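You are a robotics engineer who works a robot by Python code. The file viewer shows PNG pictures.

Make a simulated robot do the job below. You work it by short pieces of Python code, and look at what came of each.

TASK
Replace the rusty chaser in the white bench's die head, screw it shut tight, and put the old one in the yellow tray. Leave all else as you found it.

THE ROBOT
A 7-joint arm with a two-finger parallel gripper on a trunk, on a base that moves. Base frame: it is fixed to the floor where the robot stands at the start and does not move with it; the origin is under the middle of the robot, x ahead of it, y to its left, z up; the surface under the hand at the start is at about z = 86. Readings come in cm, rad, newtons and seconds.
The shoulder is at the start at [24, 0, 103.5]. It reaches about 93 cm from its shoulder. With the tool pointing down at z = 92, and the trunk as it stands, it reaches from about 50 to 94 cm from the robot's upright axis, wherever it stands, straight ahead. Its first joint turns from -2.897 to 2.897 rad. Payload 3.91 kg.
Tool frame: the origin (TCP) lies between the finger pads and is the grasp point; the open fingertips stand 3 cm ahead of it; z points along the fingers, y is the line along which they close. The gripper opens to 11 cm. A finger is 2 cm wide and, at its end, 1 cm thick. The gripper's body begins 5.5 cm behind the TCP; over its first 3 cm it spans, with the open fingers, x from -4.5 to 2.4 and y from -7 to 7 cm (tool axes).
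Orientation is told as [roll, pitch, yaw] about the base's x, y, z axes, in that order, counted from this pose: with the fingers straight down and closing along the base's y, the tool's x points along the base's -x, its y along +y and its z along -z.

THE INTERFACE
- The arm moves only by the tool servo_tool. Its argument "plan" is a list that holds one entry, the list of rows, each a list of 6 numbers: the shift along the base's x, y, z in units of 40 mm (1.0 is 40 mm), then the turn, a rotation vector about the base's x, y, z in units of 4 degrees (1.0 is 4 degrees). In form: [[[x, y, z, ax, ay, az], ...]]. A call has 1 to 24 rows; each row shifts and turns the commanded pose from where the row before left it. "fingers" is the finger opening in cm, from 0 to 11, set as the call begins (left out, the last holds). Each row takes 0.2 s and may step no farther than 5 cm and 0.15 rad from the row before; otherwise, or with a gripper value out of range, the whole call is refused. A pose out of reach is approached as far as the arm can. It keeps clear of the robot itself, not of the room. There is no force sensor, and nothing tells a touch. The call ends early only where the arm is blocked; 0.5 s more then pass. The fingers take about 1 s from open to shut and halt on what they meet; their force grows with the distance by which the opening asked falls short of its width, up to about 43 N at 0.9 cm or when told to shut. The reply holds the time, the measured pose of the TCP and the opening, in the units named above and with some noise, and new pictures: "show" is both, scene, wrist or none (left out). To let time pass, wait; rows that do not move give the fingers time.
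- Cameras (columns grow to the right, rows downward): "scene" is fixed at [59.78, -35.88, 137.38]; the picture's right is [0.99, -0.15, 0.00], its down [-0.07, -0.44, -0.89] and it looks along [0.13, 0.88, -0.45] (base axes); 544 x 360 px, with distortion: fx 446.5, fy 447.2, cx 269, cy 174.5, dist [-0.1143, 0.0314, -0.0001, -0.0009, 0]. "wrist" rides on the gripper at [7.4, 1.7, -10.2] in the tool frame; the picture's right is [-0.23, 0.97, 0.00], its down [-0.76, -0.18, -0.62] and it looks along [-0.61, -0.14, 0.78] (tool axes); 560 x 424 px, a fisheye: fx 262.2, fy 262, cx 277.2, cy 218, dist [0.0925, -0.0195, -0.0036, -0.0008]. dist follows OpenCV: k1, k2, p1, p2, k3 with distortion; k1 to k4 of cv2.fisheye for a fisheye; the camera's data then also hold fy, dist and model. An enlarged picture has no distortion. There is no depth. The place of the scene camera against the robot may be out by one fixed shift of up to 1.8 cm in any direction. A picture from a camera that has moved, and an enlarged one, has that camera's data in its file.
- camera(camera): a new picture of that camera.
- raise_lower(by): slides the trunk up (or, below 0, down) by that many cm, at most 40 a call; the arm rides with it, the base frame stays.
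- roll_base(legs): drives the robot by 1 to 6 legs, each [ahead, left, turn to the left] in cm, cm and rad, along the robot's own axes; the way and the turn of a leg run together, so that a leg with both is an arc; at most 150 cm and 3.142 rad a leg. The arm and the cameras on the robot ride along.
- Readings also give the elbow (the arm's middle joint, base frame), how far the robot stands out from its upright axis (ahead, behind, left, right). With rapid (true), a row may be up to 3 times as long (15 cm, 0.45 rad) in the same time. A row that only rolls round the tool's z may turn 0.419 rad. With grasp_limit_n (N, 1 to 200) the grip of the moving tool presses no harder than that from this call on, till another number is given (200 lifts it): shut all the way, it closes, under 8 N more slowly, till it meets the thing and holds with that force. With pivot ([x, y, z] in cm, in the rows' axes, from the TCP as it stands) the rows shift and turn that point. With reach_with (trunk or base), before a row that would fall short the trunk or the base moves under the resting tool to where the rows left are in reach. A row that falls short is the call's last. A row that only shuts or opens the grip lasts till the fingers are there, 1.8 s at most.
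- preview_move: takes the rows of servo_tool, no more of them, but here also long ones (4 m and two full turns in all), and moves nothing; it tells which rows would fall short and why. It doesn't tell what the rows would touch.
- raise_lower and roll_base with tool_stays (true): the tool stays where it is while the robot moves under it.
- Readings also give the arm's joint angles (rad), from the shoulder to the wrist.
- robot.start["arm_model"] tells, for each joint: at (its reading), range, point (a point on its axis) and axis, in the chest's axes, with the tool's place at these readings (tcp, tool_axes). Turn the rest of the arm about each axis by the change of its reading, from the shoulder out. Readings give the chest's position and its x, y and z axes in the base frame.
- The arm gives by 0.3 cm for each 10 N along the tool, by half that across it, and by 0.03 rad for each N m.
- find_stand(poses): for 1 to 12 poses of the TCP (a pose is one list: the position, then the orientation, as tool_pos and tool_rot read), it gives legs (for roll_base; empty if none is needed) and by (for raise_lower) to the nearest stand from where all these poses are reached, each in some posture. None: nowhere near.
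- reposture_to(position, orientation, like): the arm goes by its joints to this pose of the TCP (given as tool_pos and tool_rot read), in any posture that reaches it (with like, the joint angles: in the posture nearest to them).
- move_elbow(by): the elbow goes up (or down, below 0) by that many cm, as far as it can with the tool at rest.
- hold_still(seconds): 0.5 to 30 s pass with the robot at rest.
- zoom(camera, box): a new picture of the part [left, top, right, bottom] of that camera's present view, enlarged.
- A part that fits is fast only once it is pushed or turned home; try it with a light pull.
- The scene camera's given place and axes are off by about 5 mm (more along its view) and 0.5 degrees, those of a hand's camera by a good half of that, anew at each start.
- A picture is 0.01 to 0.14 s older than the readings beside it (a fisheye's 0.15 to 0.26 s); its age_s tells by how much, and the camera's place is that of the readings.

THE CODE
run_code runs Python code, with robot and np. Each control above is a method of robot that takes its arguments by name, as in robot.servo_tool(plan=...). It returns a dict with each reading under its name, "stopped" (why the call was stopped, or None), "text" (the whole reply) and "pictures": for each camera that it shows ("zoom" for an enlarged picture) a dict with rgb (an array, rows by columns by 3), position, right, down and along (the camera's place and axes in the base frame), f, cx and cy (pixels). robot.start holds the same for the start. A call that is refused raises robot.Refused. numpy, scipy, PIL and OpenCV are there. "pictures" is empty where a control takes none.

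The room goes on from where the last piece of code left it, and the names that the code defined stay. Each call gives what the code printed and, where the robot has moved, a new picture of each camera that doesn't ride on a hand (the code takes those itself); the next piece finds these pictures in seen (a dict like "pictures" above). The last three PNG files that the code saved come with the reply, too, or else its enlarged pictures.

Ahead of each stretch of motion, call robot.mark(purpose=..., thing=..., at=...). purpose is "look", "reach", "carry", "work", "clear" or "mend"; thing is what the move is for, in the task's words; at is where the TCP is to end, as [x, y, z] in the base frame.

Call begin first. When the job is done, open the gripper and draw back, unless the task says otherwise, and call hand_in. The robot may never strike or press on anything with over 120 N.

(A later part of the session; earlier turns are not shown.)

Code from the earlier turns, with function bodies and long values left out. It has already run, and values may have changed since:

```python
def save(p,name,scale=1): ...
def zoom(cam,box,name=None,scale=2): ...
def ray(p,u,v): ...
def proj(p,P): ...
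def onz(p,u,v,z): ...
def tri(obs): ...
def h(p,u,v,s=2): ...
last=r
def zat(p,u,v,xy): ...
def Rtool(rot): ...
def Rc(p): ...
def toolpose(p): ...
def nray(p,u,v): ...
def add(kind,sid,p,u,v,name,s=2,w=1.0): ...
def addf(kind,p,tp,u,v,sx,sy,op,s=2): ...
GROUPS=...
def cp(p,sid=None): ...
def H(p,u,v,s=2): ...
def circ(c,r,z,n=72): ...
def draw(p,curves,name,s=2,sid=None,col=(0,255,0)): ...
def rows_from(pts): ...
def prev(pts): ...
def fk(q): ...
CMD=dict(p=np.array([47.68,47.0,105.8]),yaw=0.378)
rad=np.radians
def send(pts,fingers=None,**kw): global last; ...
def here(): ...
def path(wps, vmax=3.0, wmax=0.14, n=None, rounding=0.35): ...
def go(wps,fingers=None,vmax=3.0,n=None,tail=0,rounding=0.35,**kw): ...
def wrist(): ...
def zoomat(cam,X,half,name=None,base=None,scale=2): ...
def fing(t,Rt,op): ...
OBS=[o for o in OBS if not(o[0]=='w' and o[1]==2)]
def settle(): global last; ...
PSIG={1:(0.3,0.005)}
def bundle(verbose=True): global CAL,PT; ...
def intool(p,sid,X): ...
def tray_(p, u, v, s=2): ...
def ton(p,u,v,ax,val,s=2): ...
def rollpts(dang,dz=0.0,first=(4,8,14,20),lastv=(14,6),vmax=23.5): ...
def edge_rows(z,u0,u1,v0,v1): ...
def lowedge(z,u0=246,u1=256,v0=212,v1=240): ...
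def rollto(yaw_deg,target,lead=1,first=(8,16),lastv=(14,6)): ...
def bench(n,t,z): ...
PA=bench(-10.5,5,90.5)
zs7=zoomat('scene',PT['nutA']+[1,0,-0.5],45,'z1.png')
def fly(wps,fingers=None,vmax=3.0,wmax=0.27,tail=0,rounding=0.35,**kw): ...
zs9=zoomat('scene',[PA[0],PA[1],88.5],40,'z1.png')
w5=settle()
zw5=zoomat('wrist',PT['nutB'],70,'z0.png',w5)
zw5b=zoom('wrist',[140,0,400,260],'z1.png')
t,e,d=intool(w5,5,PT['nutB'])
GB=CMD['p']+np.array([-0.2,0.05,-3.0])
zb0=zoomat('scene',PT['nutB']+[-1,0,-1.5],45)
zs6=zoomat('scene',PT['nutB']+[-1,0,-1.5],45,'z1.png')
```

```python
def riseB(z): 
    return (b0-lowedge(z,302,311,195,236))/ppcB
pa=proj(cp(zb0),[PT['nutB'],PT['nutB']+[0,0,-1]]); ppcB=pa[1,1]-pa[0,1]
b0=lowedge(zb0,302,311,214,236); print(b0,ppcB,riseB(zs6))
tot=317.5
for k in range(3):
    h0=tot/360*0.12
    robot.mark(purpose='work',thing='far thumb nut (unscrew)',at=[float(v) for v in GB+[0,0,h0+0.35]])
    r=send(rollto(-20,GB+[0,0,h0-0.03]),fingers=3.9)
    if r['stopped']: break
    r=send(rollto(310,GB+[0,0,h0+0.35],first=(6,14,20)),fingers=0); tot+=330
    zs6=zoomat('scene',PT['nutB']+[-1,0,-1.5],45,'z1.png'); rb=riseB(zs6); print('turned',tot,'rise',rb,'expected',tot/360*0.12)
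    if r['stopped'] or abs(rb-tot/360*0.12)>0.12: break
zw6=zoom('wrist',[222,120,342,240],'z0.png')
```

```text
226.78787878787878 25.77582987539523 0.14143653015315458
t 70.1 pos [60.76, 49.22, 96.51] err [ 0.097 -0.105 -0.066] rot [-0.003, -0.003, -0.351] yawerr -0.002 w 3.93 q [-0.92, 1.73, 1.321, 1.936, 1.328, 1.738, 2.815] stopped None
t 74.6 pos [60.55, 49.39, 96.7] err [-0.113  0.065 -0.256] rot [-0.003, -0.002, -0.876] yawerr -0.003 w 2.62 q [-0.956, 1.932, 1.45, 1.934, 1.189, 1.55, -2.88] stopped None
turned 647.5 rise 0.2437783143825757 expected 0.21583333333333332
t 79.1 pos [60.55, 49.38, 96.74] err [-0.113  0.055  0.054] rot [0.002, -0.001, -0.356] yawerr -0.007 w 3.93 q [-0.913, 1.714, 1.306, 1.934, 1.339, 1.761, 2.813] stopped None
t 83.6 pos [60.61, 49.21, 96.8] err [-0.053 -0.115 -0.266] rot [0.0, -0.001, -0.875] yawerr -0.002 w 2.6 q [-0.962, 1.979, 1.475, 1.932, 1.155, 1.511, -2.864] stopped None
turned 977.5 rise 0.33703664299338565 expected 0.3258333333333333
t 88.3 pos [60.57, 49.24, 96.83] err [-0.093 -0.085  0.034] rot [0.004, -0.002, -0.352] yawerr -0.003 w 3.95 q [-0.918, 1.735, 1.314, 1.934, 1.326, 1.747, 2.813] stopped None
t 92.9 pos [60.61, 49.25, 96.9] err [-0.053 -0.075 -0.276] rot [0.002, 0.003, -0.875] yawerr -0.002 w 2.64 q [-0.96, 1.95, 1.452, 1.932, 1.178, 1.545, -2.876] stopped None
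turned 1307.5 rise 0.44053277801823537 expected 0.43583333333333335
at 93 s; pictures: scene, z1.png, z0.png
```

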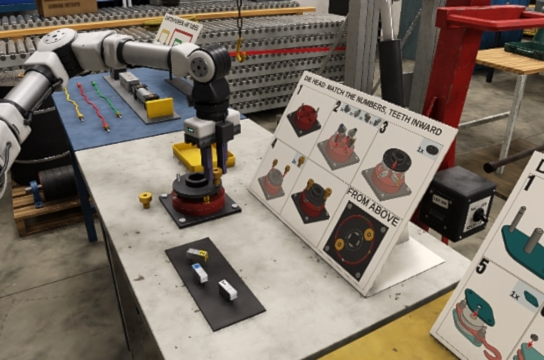

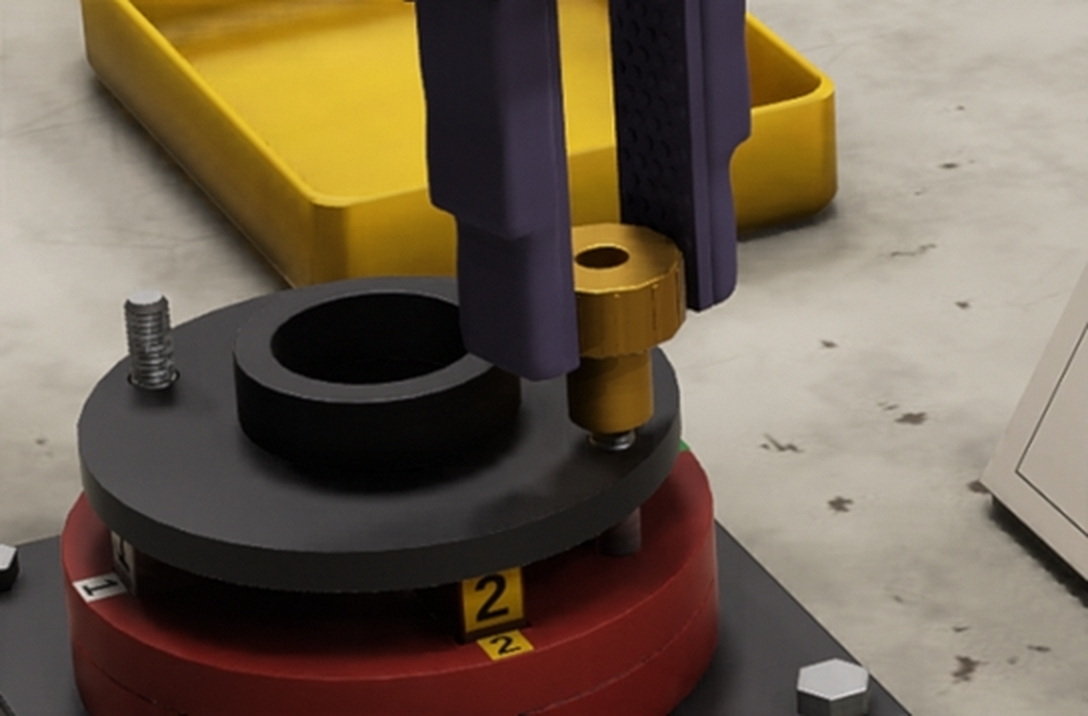

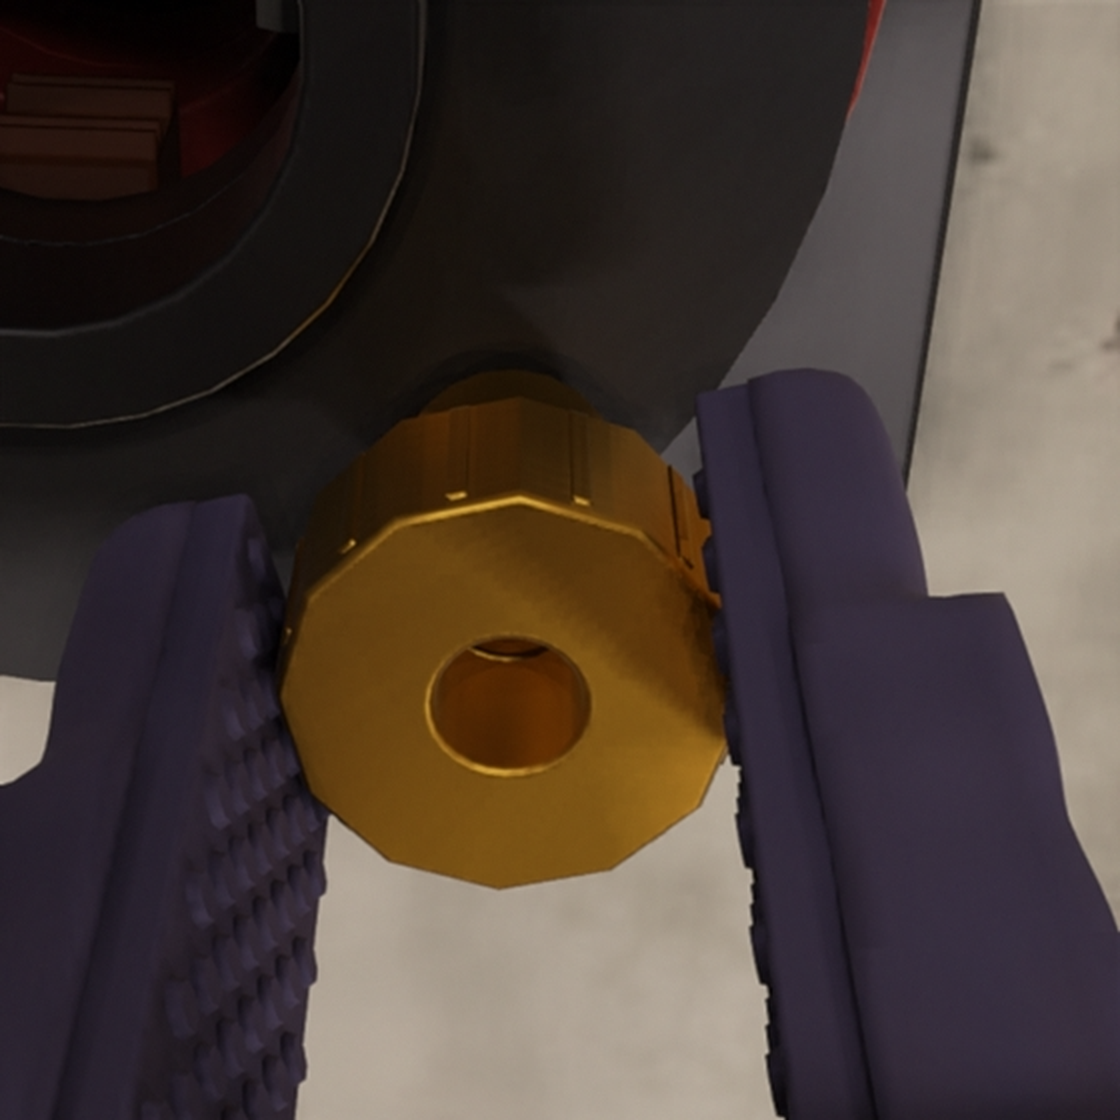

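```python
h0=0.44
robot.mark(purpose='work',thing='far thumb nut (unscrew)',at=[float(v) for v in GB+[0,0,h0+0.45]])
r=send(rollto(-20,GB+[0,0,h0-0.03]),fingers=3.9)
r=send(rollto(160,GB+[0,0,h0+0.42],first=(6,14,20)),fingers=0); tot+=180
zs6=zoomat('scene',PT['nutB']+[-1,0,-1.5],45,'z1.png'); zw6=zoom('wrist',[222,120,342,240],'z0.png')
print(tot,riseB(zs6))
```

```text
t 97.3 pos [60.68, 49.19, 97.05] err [ 0.017 -0.135  0.14 ] rot [-0.004, -0.005, -0.354] yawerr -0.005 w 3.92 q [-0.909, 1.702, 1.293, 1.932, 1.342, 1.777, 2.808] stopped None
t 100.7 pos [60.76, 49.28, 97.4] err [ 0.097 -0.045  0.04 ] rot [0.003, 0.001, 2.794] yawerr 0.001 w 2.64 q [-0.949, 1.89, 1.405, 1.925, 1.211, 1.609, -0.283] stopped None
1487.5 0.8571932753281265
at 101 s; pictures: scene, z1.png, z0.png
```

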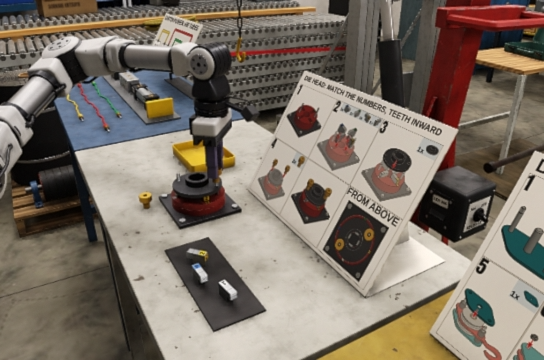

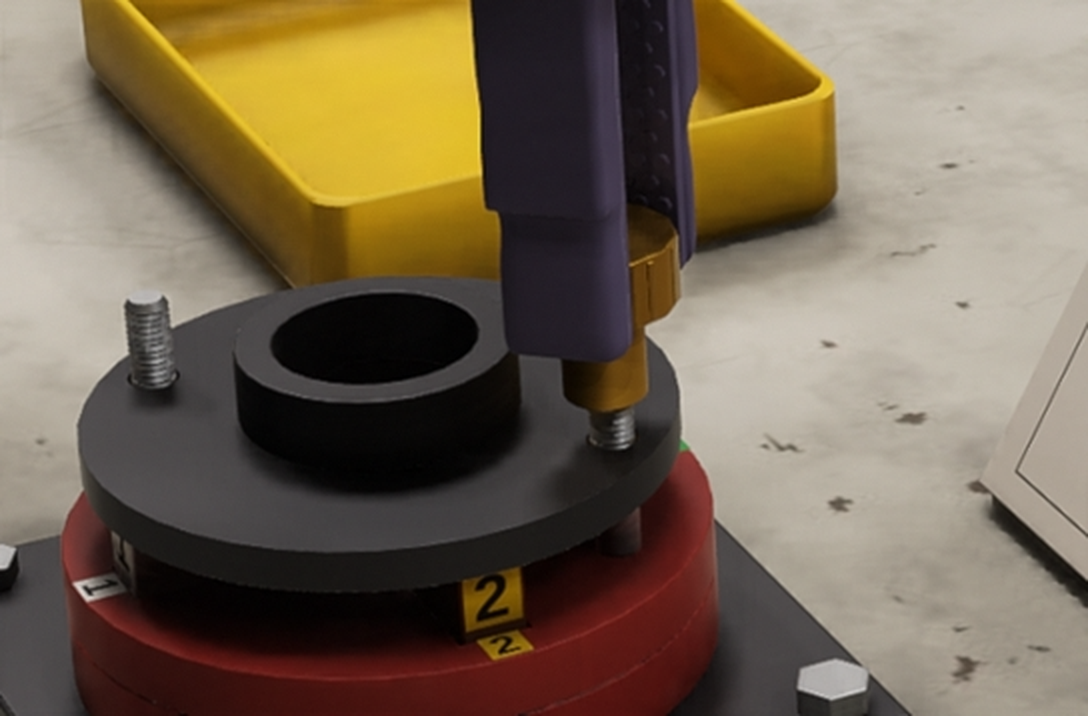

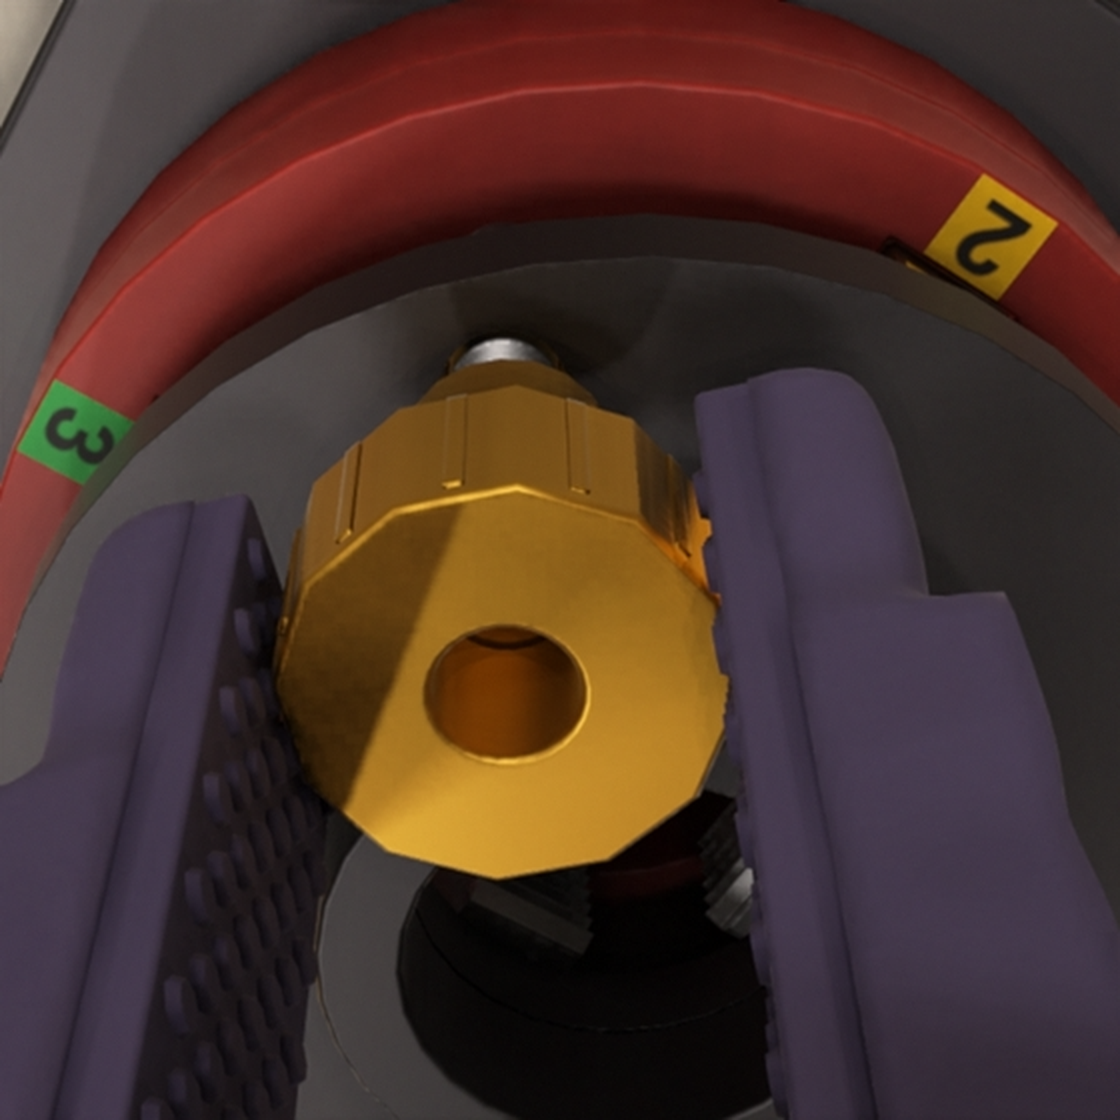

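```python
C0=(PT['nutA']+PT['nutB'])/2
PB=bench(3.5,-11,90.5); print(PB)
robot.mark(purpose='carry',thing='far thumb nut',at=[float(v) for v in PB])
p=here(); y=p[3]
go([p+[0,0,2.0,0]],n=4)
go([(PB[0],PB[1],99.2,y),(PB[0],PB[1],91.6,y)],vmax=2.2,rounding=0.45)
go([(PB[0],PB[1],90.45,y)],n=4)
zs8=zoomat('scene',[PB[0],PB[1],88.5],40,'z1.png'); zw8=zoom('wrist',[222,120,342,240],'z0.png')
draw(zs8,[circ(PB,0.75,86.0),circ(PB,1.38,89.0)],'z1.png')
```

```text
[63.906 42.056 90.5  ]
t 101.8 pos [60.78, 49.27, 99.38] err [ 0.117 -0.055  0.02 ] rot [0.003, -0.004, 2.79] yawerr -0.003 w 2.64 q [-0.946, 1.915, 1.374, 1.899, 1.178, 1.639, -0.269] stopped None
t 104.1 pos [63.85, 41.94, 91.73] err [-0.056 -0.116  0.13 ] rot [0.003, -0.002, 2.79] yawerr -0.003 w 2.64 q [-0.744, 1.859, 1.543, 1.922, 1.286, 1.499, -0.44] stopped None
t 105.1 pos [63.92, 42.05, 90.85] err [ 0.014 -0.006  0.4  ] rot [0.001, -0.002, 2.79] yawerr -0.003 w 2.64 q [-0.742, 1.848, 1.56, 1.927, 1.304, 1.487, -0.442] stopped None
at 105 s; pictures: scene, z0.png, z1.png
```

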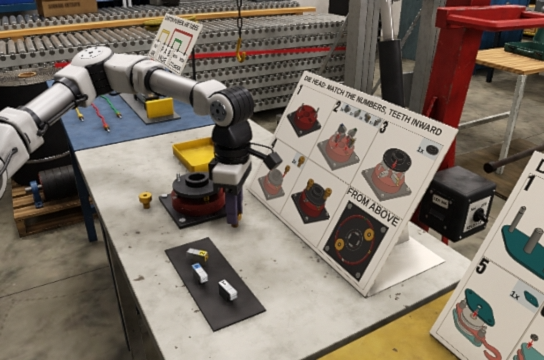

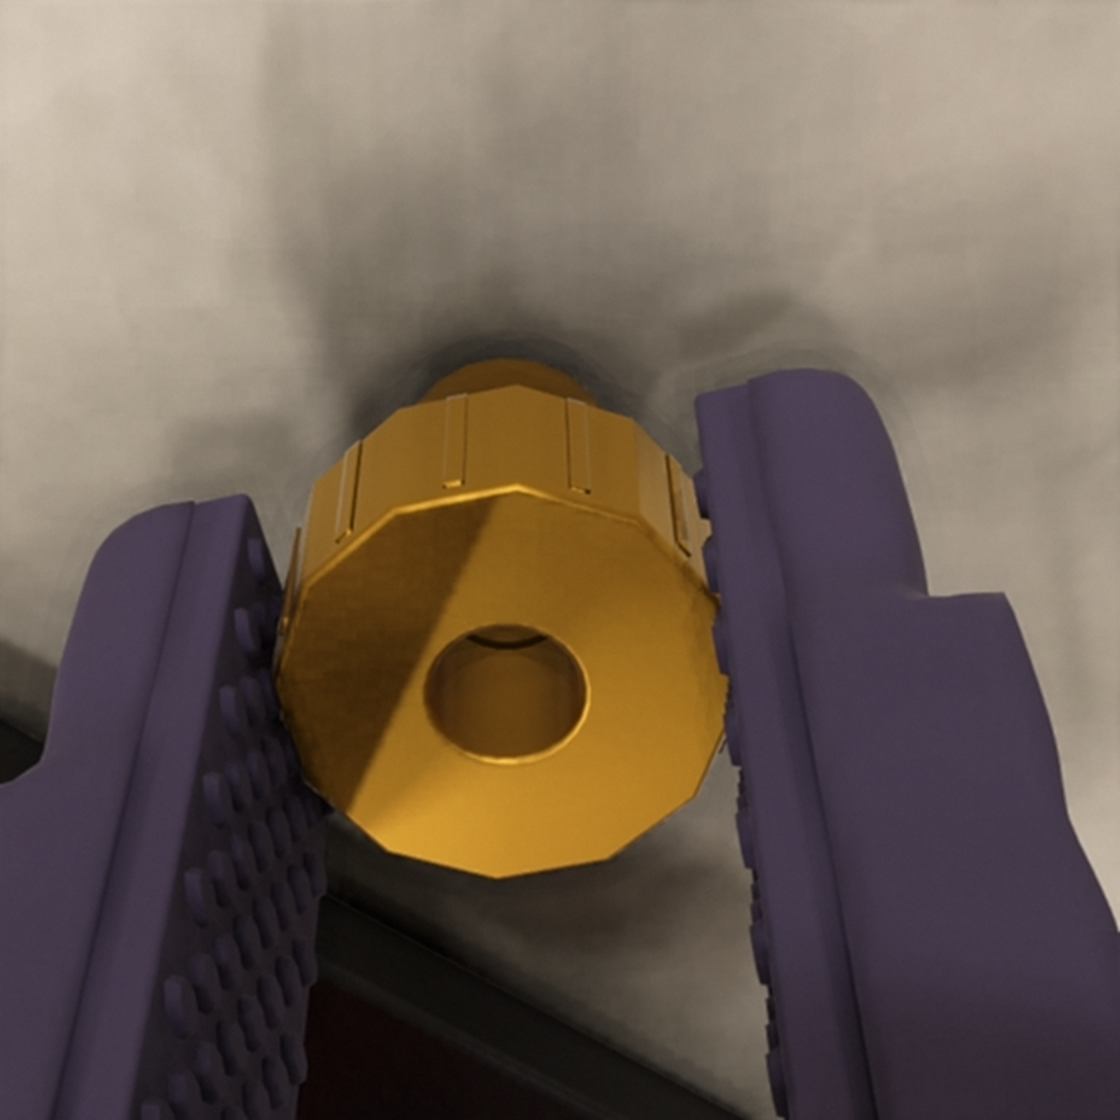

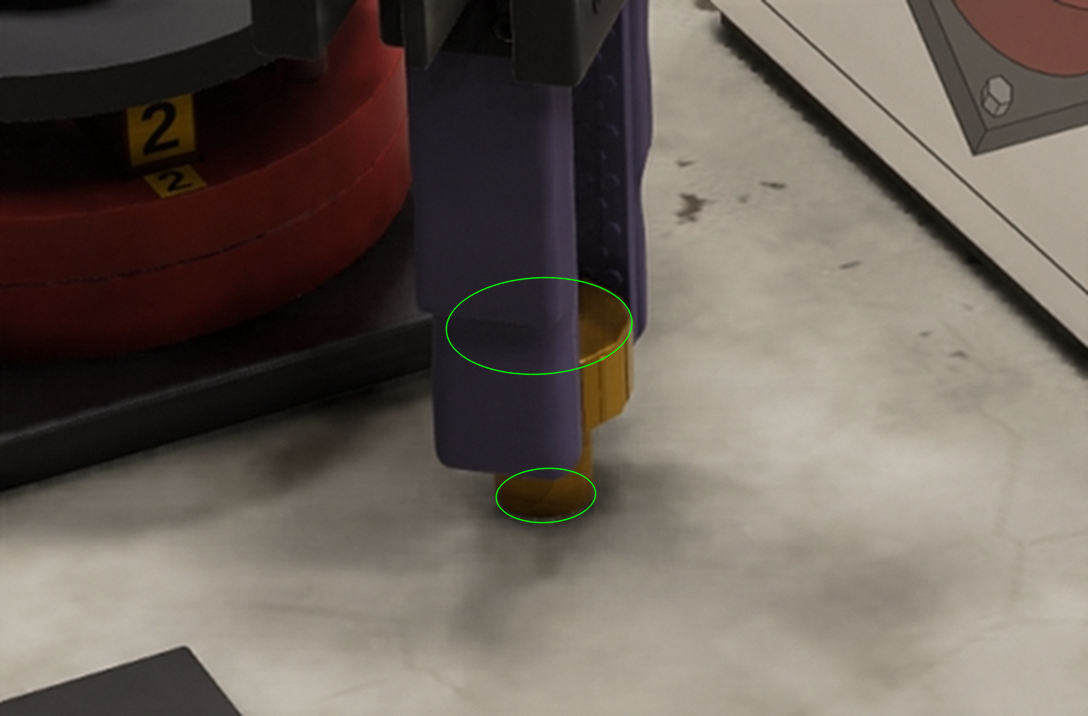

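```python
PB_cmd=here().copy(); PB_read=last['tool_pos']
robot.mark(purpose='clear',thing='far thumb nut',at=[float(PB[0]),float(PB[1]),94.0])
p=here(); send([p,p+[0,0,0.7,0],p+[0,0,2.1,0],p+[0,0,3.7,0]],fingers=4.2)
d=PT['nutB']-PT['nutA']; YC=np.arctan2(d[1],d[0])+np.pi; print(np.degrees(YC))
robot.mark(purpose='reach',thing='die head cover',at=[float(C0[0]),float(C0[1]),95.15])
go([(PB[0]-0.5,PB[1]+0.6,98.8,p[3]),(C0[0],C0[1],97.8,YC)],fingers=6.4,vmax=2.5,rounding=0.45)
w6=settle(); zw6=zoom('wrist',[160,20,400,260],'z0.png'); zs6=zoomat('scene',C0+[0,0,-2],50,'z1.png')
for n in ('hub','studA','boltNL','boltNR','boltFR','boltFL'): print(n,(proj(cp(zw6),PT[n])[0]+.5)*2-.5)
zpb=zoomat('scene',[PB[0],PB[1],88],30,'z2.png')
```

```text
t 106.8 pos [63.95, 42.05, 94.23] err [ 0.044 -0.006  0.08 ] rot [0.002, 0.002, 2.788] yawerr -0.005 w 4.23 q [-0.747, 1.89, 1.501, 1.904, 1.246, 1.531, -0.429] stopped None
156.29210630870054
t 108.9 pos [56.75, 50.97, 97.89] err [ 0.049 -0.105  0.09 ] rot [0.003, 0.0, 2.727] yawerr -0.001 w 6.43 q [-1.079, 1.887, 1.354, 2.028, 1.19, 1.616, -0.199] stopped None
rest: pos [56.74, 50.97, 97.89] err [ 0.039 -0.105  0.09 ] rot [0.002, 0.001, 2.722] w 6.43
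hub [545.305 750.843]
studA [597.566 951.977]
boltNL [618.178 924.883]
boltNR [945.764 525.725]
boltFR [426.104 121.125]
boltFL [185.758 707.643]
at 109 s; pictures: scene, z0.png, z1.png, z2.png
```

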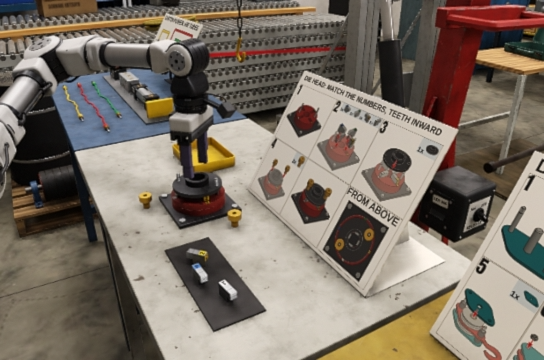

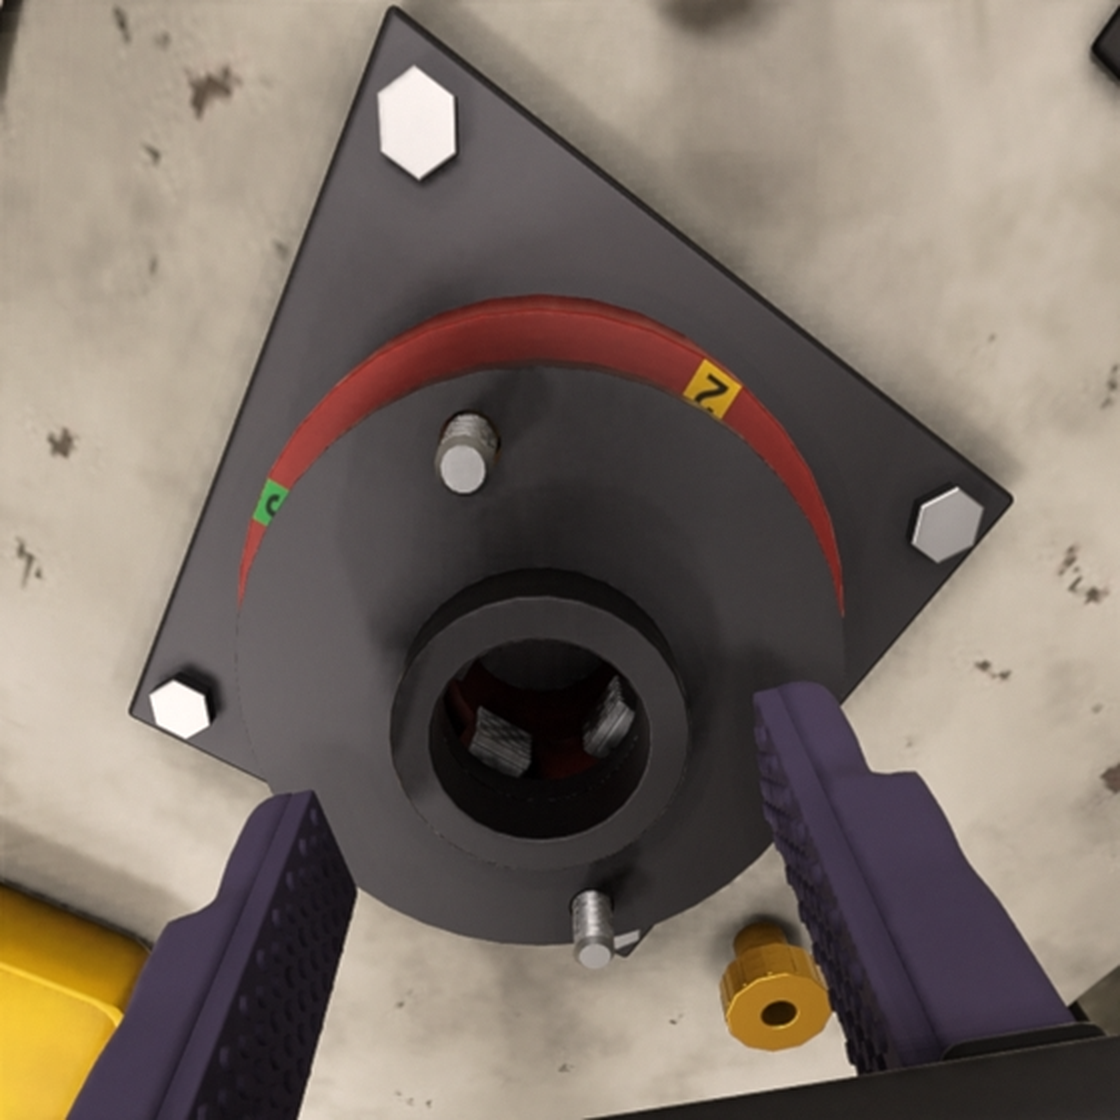

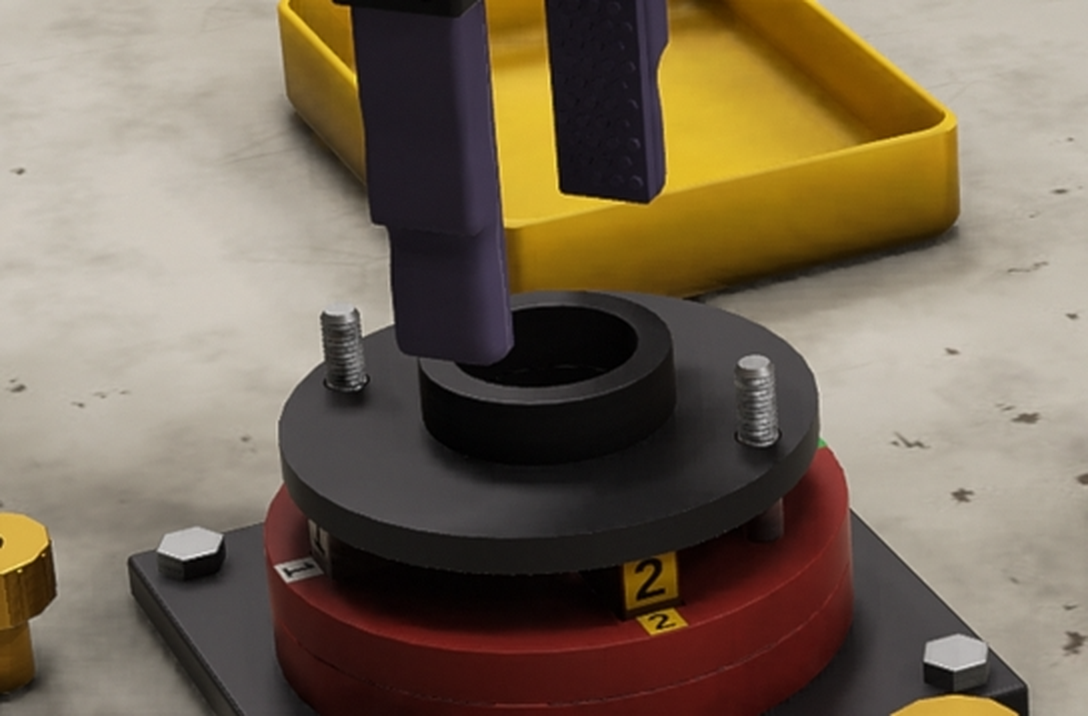

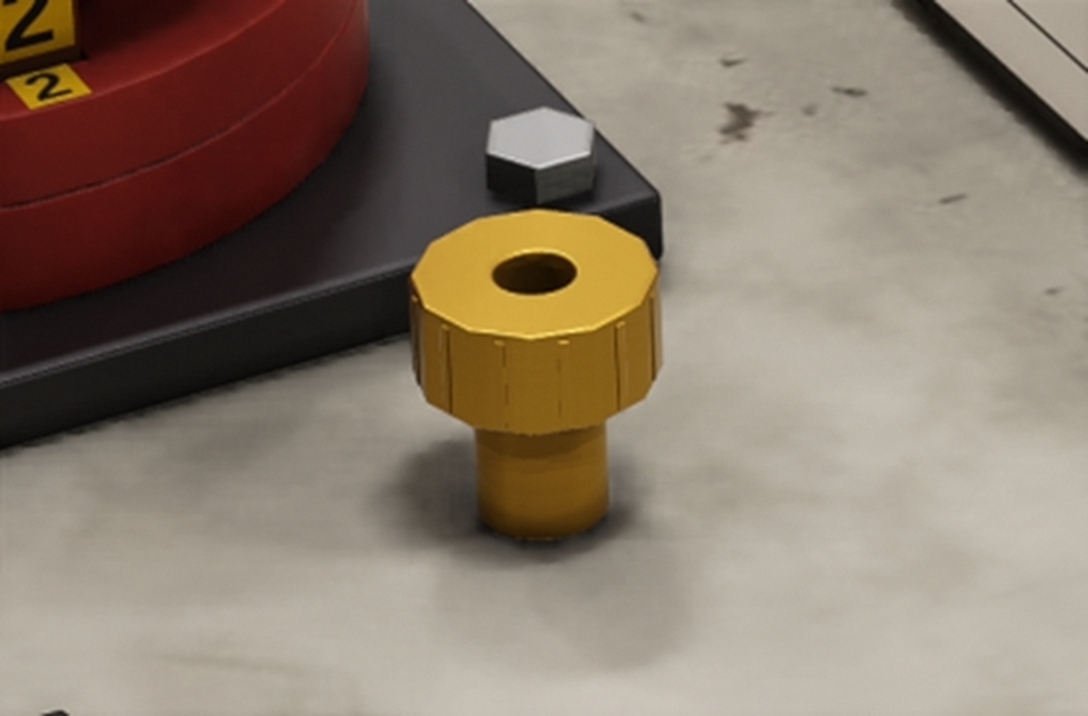

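```python
for n,uv in dict(studB=(462,469),studA=(594,954),boltFR=(417,122),boltNR=(946,525),boltFL=(180,709),plNR=(1012,499),parkA=(779,1013)).items(): add('w',6,zw6,*uv,n)
add('s',0,zs6,754,360,'studB'); add('s',0,zs6,340,309,'studA'); add('s',0,zs9,549,323,'parkA'); add('s',0,zpb,534,272,'parkB')
OBS=[o for o in OBS if o[4]!='hub']
GROUPS.append(['studA','studB']); PSIG[6]=(0.1,0.002)
bundle(['nutA','nutB','studA','studB','T_s1','c2a','c2b','parkA'])
C0=(PT['studA']+PT['studB'])/2; d=PT['studB']-PT['studA']; print(C0,np.linalg.norm(d),np.degrees(np.arctan2(d[1],d[0]))+180)
t,e,dd=intool(w6,6,C0); print(t,np.degrees(e),dd)
draw(zw6,[circ(C0,2.4,93.15),circ(C0,1.75,93.15),circ(C0,5.3,91.9),circ(C0,5.8,89.63)],'z0.png',sid=6)
```

```text
cost 28.280361725865202 scene [-0.281  0.934  1.55   0.001 -0.003 -0.002] 
wrist [ 0.082 -0.032  0.178  0.007 -0.005  0.002] in tool [-0.102  0.06   0.159] 
g [-0.032  0.114 -0.026  0.003]
0 [-0.01  0.02 -0.03] [-0.1  0.9  0. ]
1 [ 0.26 -0.08  0.04] [ 3.2  1.1 -3.8]
2 [-0.05  0.06 -0.06] [-0.6 -0.2 -0. ]
3 [ 0.01  0.07 -0.02] [-0.5 -0.3 -0.4]
5 [0.13 0.04 0.07] [0.4 0.3 0.3]
6 [ 0.05 -0.05  0.09] [ 0.5 -0.5  0.6]
[('w', 1, 'boltFR', 2.1)]
T_s1 [63.832 27.598 86.003] [0.071 0.067 0.11 ]
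c2a [57.704 28.738 88.99 ] [0.062 0.064 0.107]
c2b [58.217 29.744 88.975] [0.061 0.063 0.107]
nutA [52.689 52.852 94.889] [0.053 0.054 0.105]
nutB [60.77  49.307 94.887] [0.057 0.053 0.104]
parkA [45.242 52.042 89.132] [0.071 0.069 0.12 ]
studA [52.676 52.854 93.412] [0.051 0.056 0.106]
studB [60.765 49.296 93.424] [0.056 0.056 0.108]
[56.72  51.075 93.418] 8.836771361034522 156.25459640324632
[56.68  51.047 97.916] [  0.013   0.042 156.034] [ 0.04   0.028 -4.498]
at 109 s; pictures: z0.png
```

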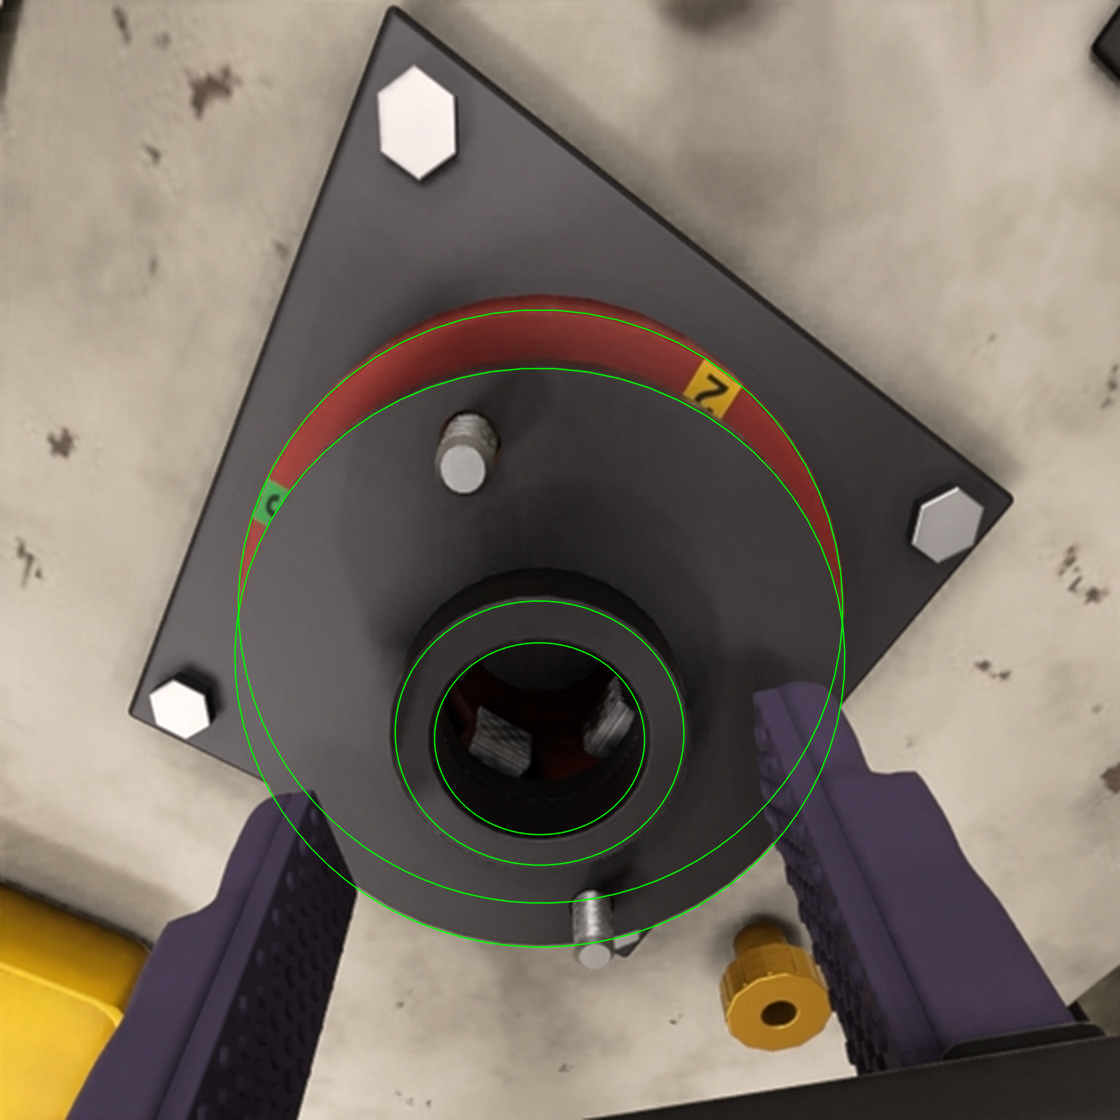

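```python
GC=CMD['p']+[0.04,0.03,-2.75]; print(GC)
go([(*GC,YC)],n=4)
send([here()]*2,fingers=0)
GC_read=(last['tool_pos'],last['tool_rot'])
w7=wrist(); BOXC=[200,50,360,250]; zc_seated=zoom('wrist',BOXC,'z0.png'); zsc_seated=zoomat('scene',C0+[0,0,-1],50)
robot.mark(purpose='carry',thing='die head cover',at=[float(v) for v in bench(4.5,-21,90.1)])
p=here(); send([p+[0,0,z,0] for z in (0.3,0.9,1.6,2.3,2.8,3.0)])
zc_up=zoom('wrist',BOXC,'z1.png'); zs6=zoomat('scene',C0+[0,0,-1],50,'z2.png')
```

```text
[56.741 51.105 95.05 ]
t 110.7 pos [56.66, 51.21, 95.22] err [-0.081  0.105  0.17 ] rot [0.002, 0.001, 2.722] yawerr -0.006 w 6.43 q [-1.075, 1.841, 1.4, 2.054, 1.251, 1.592, -0.208] stopped None
t 111.9 pos [56.7, 51.11, 95.21] err [-0.041  0.005  0.16 ] rot [0.004, 0.001, 2.722] yawerr -0.006 w 4.93 q [-1.075, 1.84, 1.398, 2.054, 1.25, 1.592, -0.208] stopped None
t 113.5 pos [56.83, 51.09, 97.92] err [ 0.089 -0.015 -0.13 ] rot [0.004, 0.001, 2.722] yawerr -0.006 w 4.93 q [-1.073, 1.873, 1.349, 2.025, 1.199, 1.628, -0.197] stopped None
at 114 s; pictures: scene, z0.png, z1.png, z2.png
```

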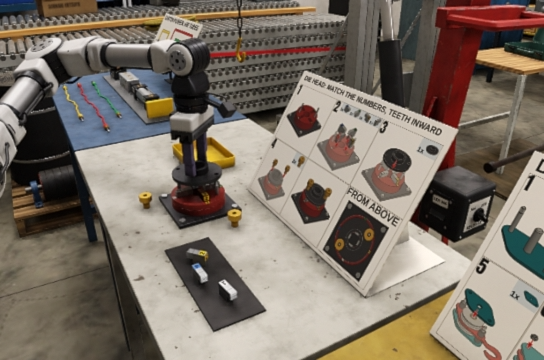

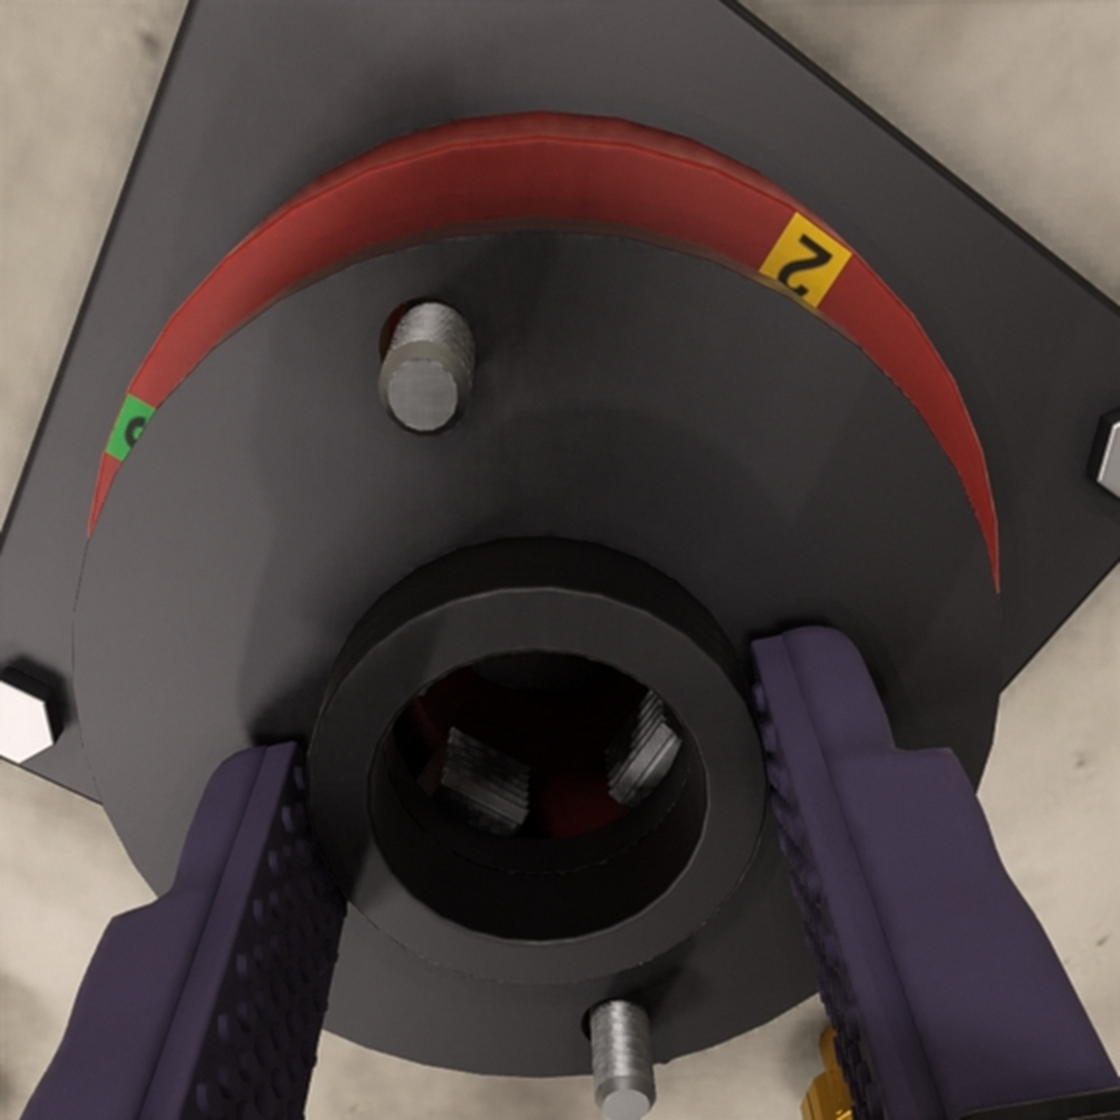

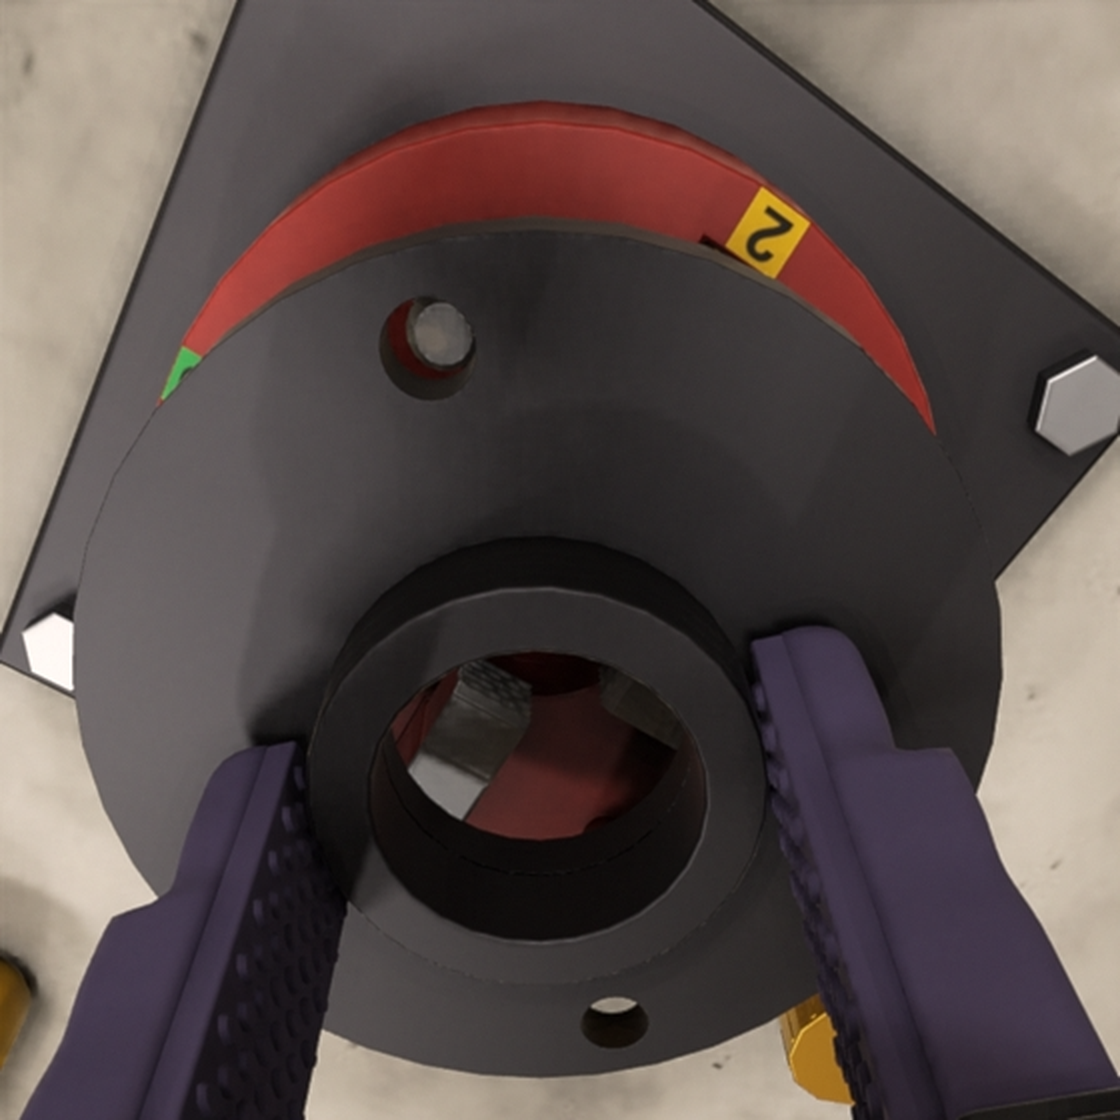

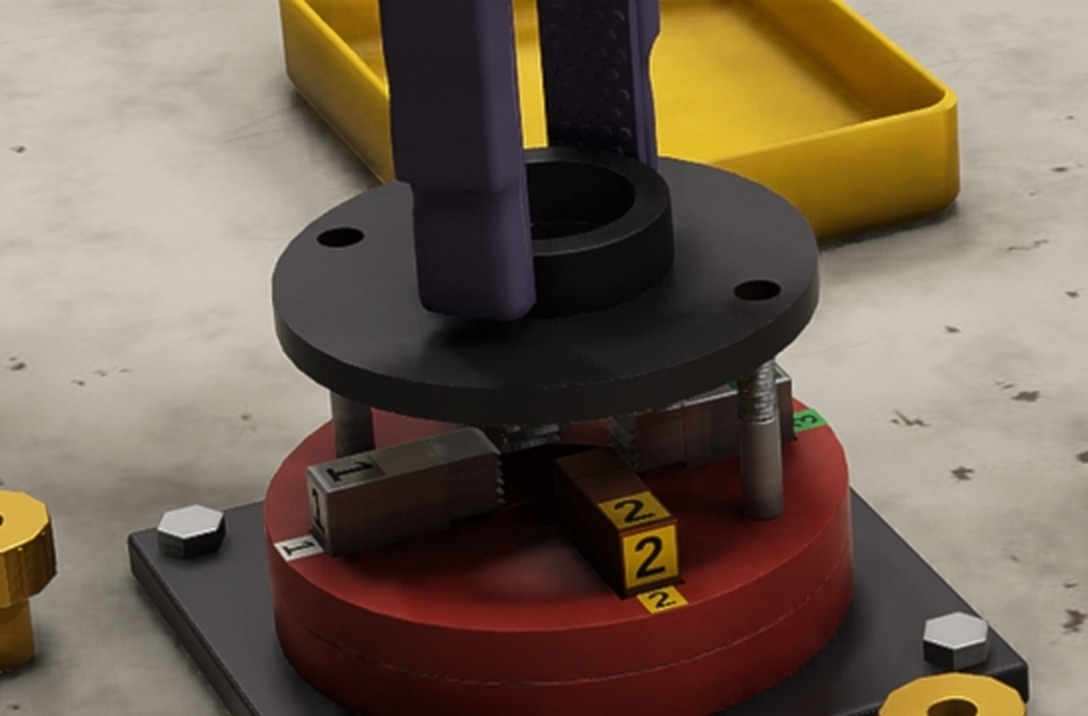

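```python
PC=bench(4.5,-21,90.0); print(PC)
p=here()
go([p+[0,0,1.2,0],(PC[0],PC[1],98.6,YC),(PC[0],PC[1],91.2,YC)],vmax=3.0,rounding=0.45)
go([(PC[0],PC[1],89.9,YC)],n=4)
zc_park=zoom('wrist',BOXC,'z0.png'); zs8=zoomat('scene',[PC[0],PC[1],88],55,'z1.png'); zs_open=zoomat('scene',C0+[0,0,-2.5],36,'z2.png')
```

```text
[68.438 33.076 90.   ]
t 116.5 pos [68.69, 32.97, 91.31] err [ 0.252 -0.106  0.11 ] rot [0.004, 0.001, 2.722] yawerr -0.006 w 4.93 q [-0.468, 1.862, 1.6, 1.768, 1.286, 1.484, -0.485] stopped None
t 117.4 pos [68.63, 33.08, 90.24] err [0.192 0.004 0.34 ] rot [0.004, 0.001, 2.72] yawerr -0.008 w 4.93 q [-0.468, 1.85, 1.618, 1.775, 1.304, 1.468, -0.487] stopped None
at 117 s; pictures: scene, z0.png, z1.png, z2.png
```

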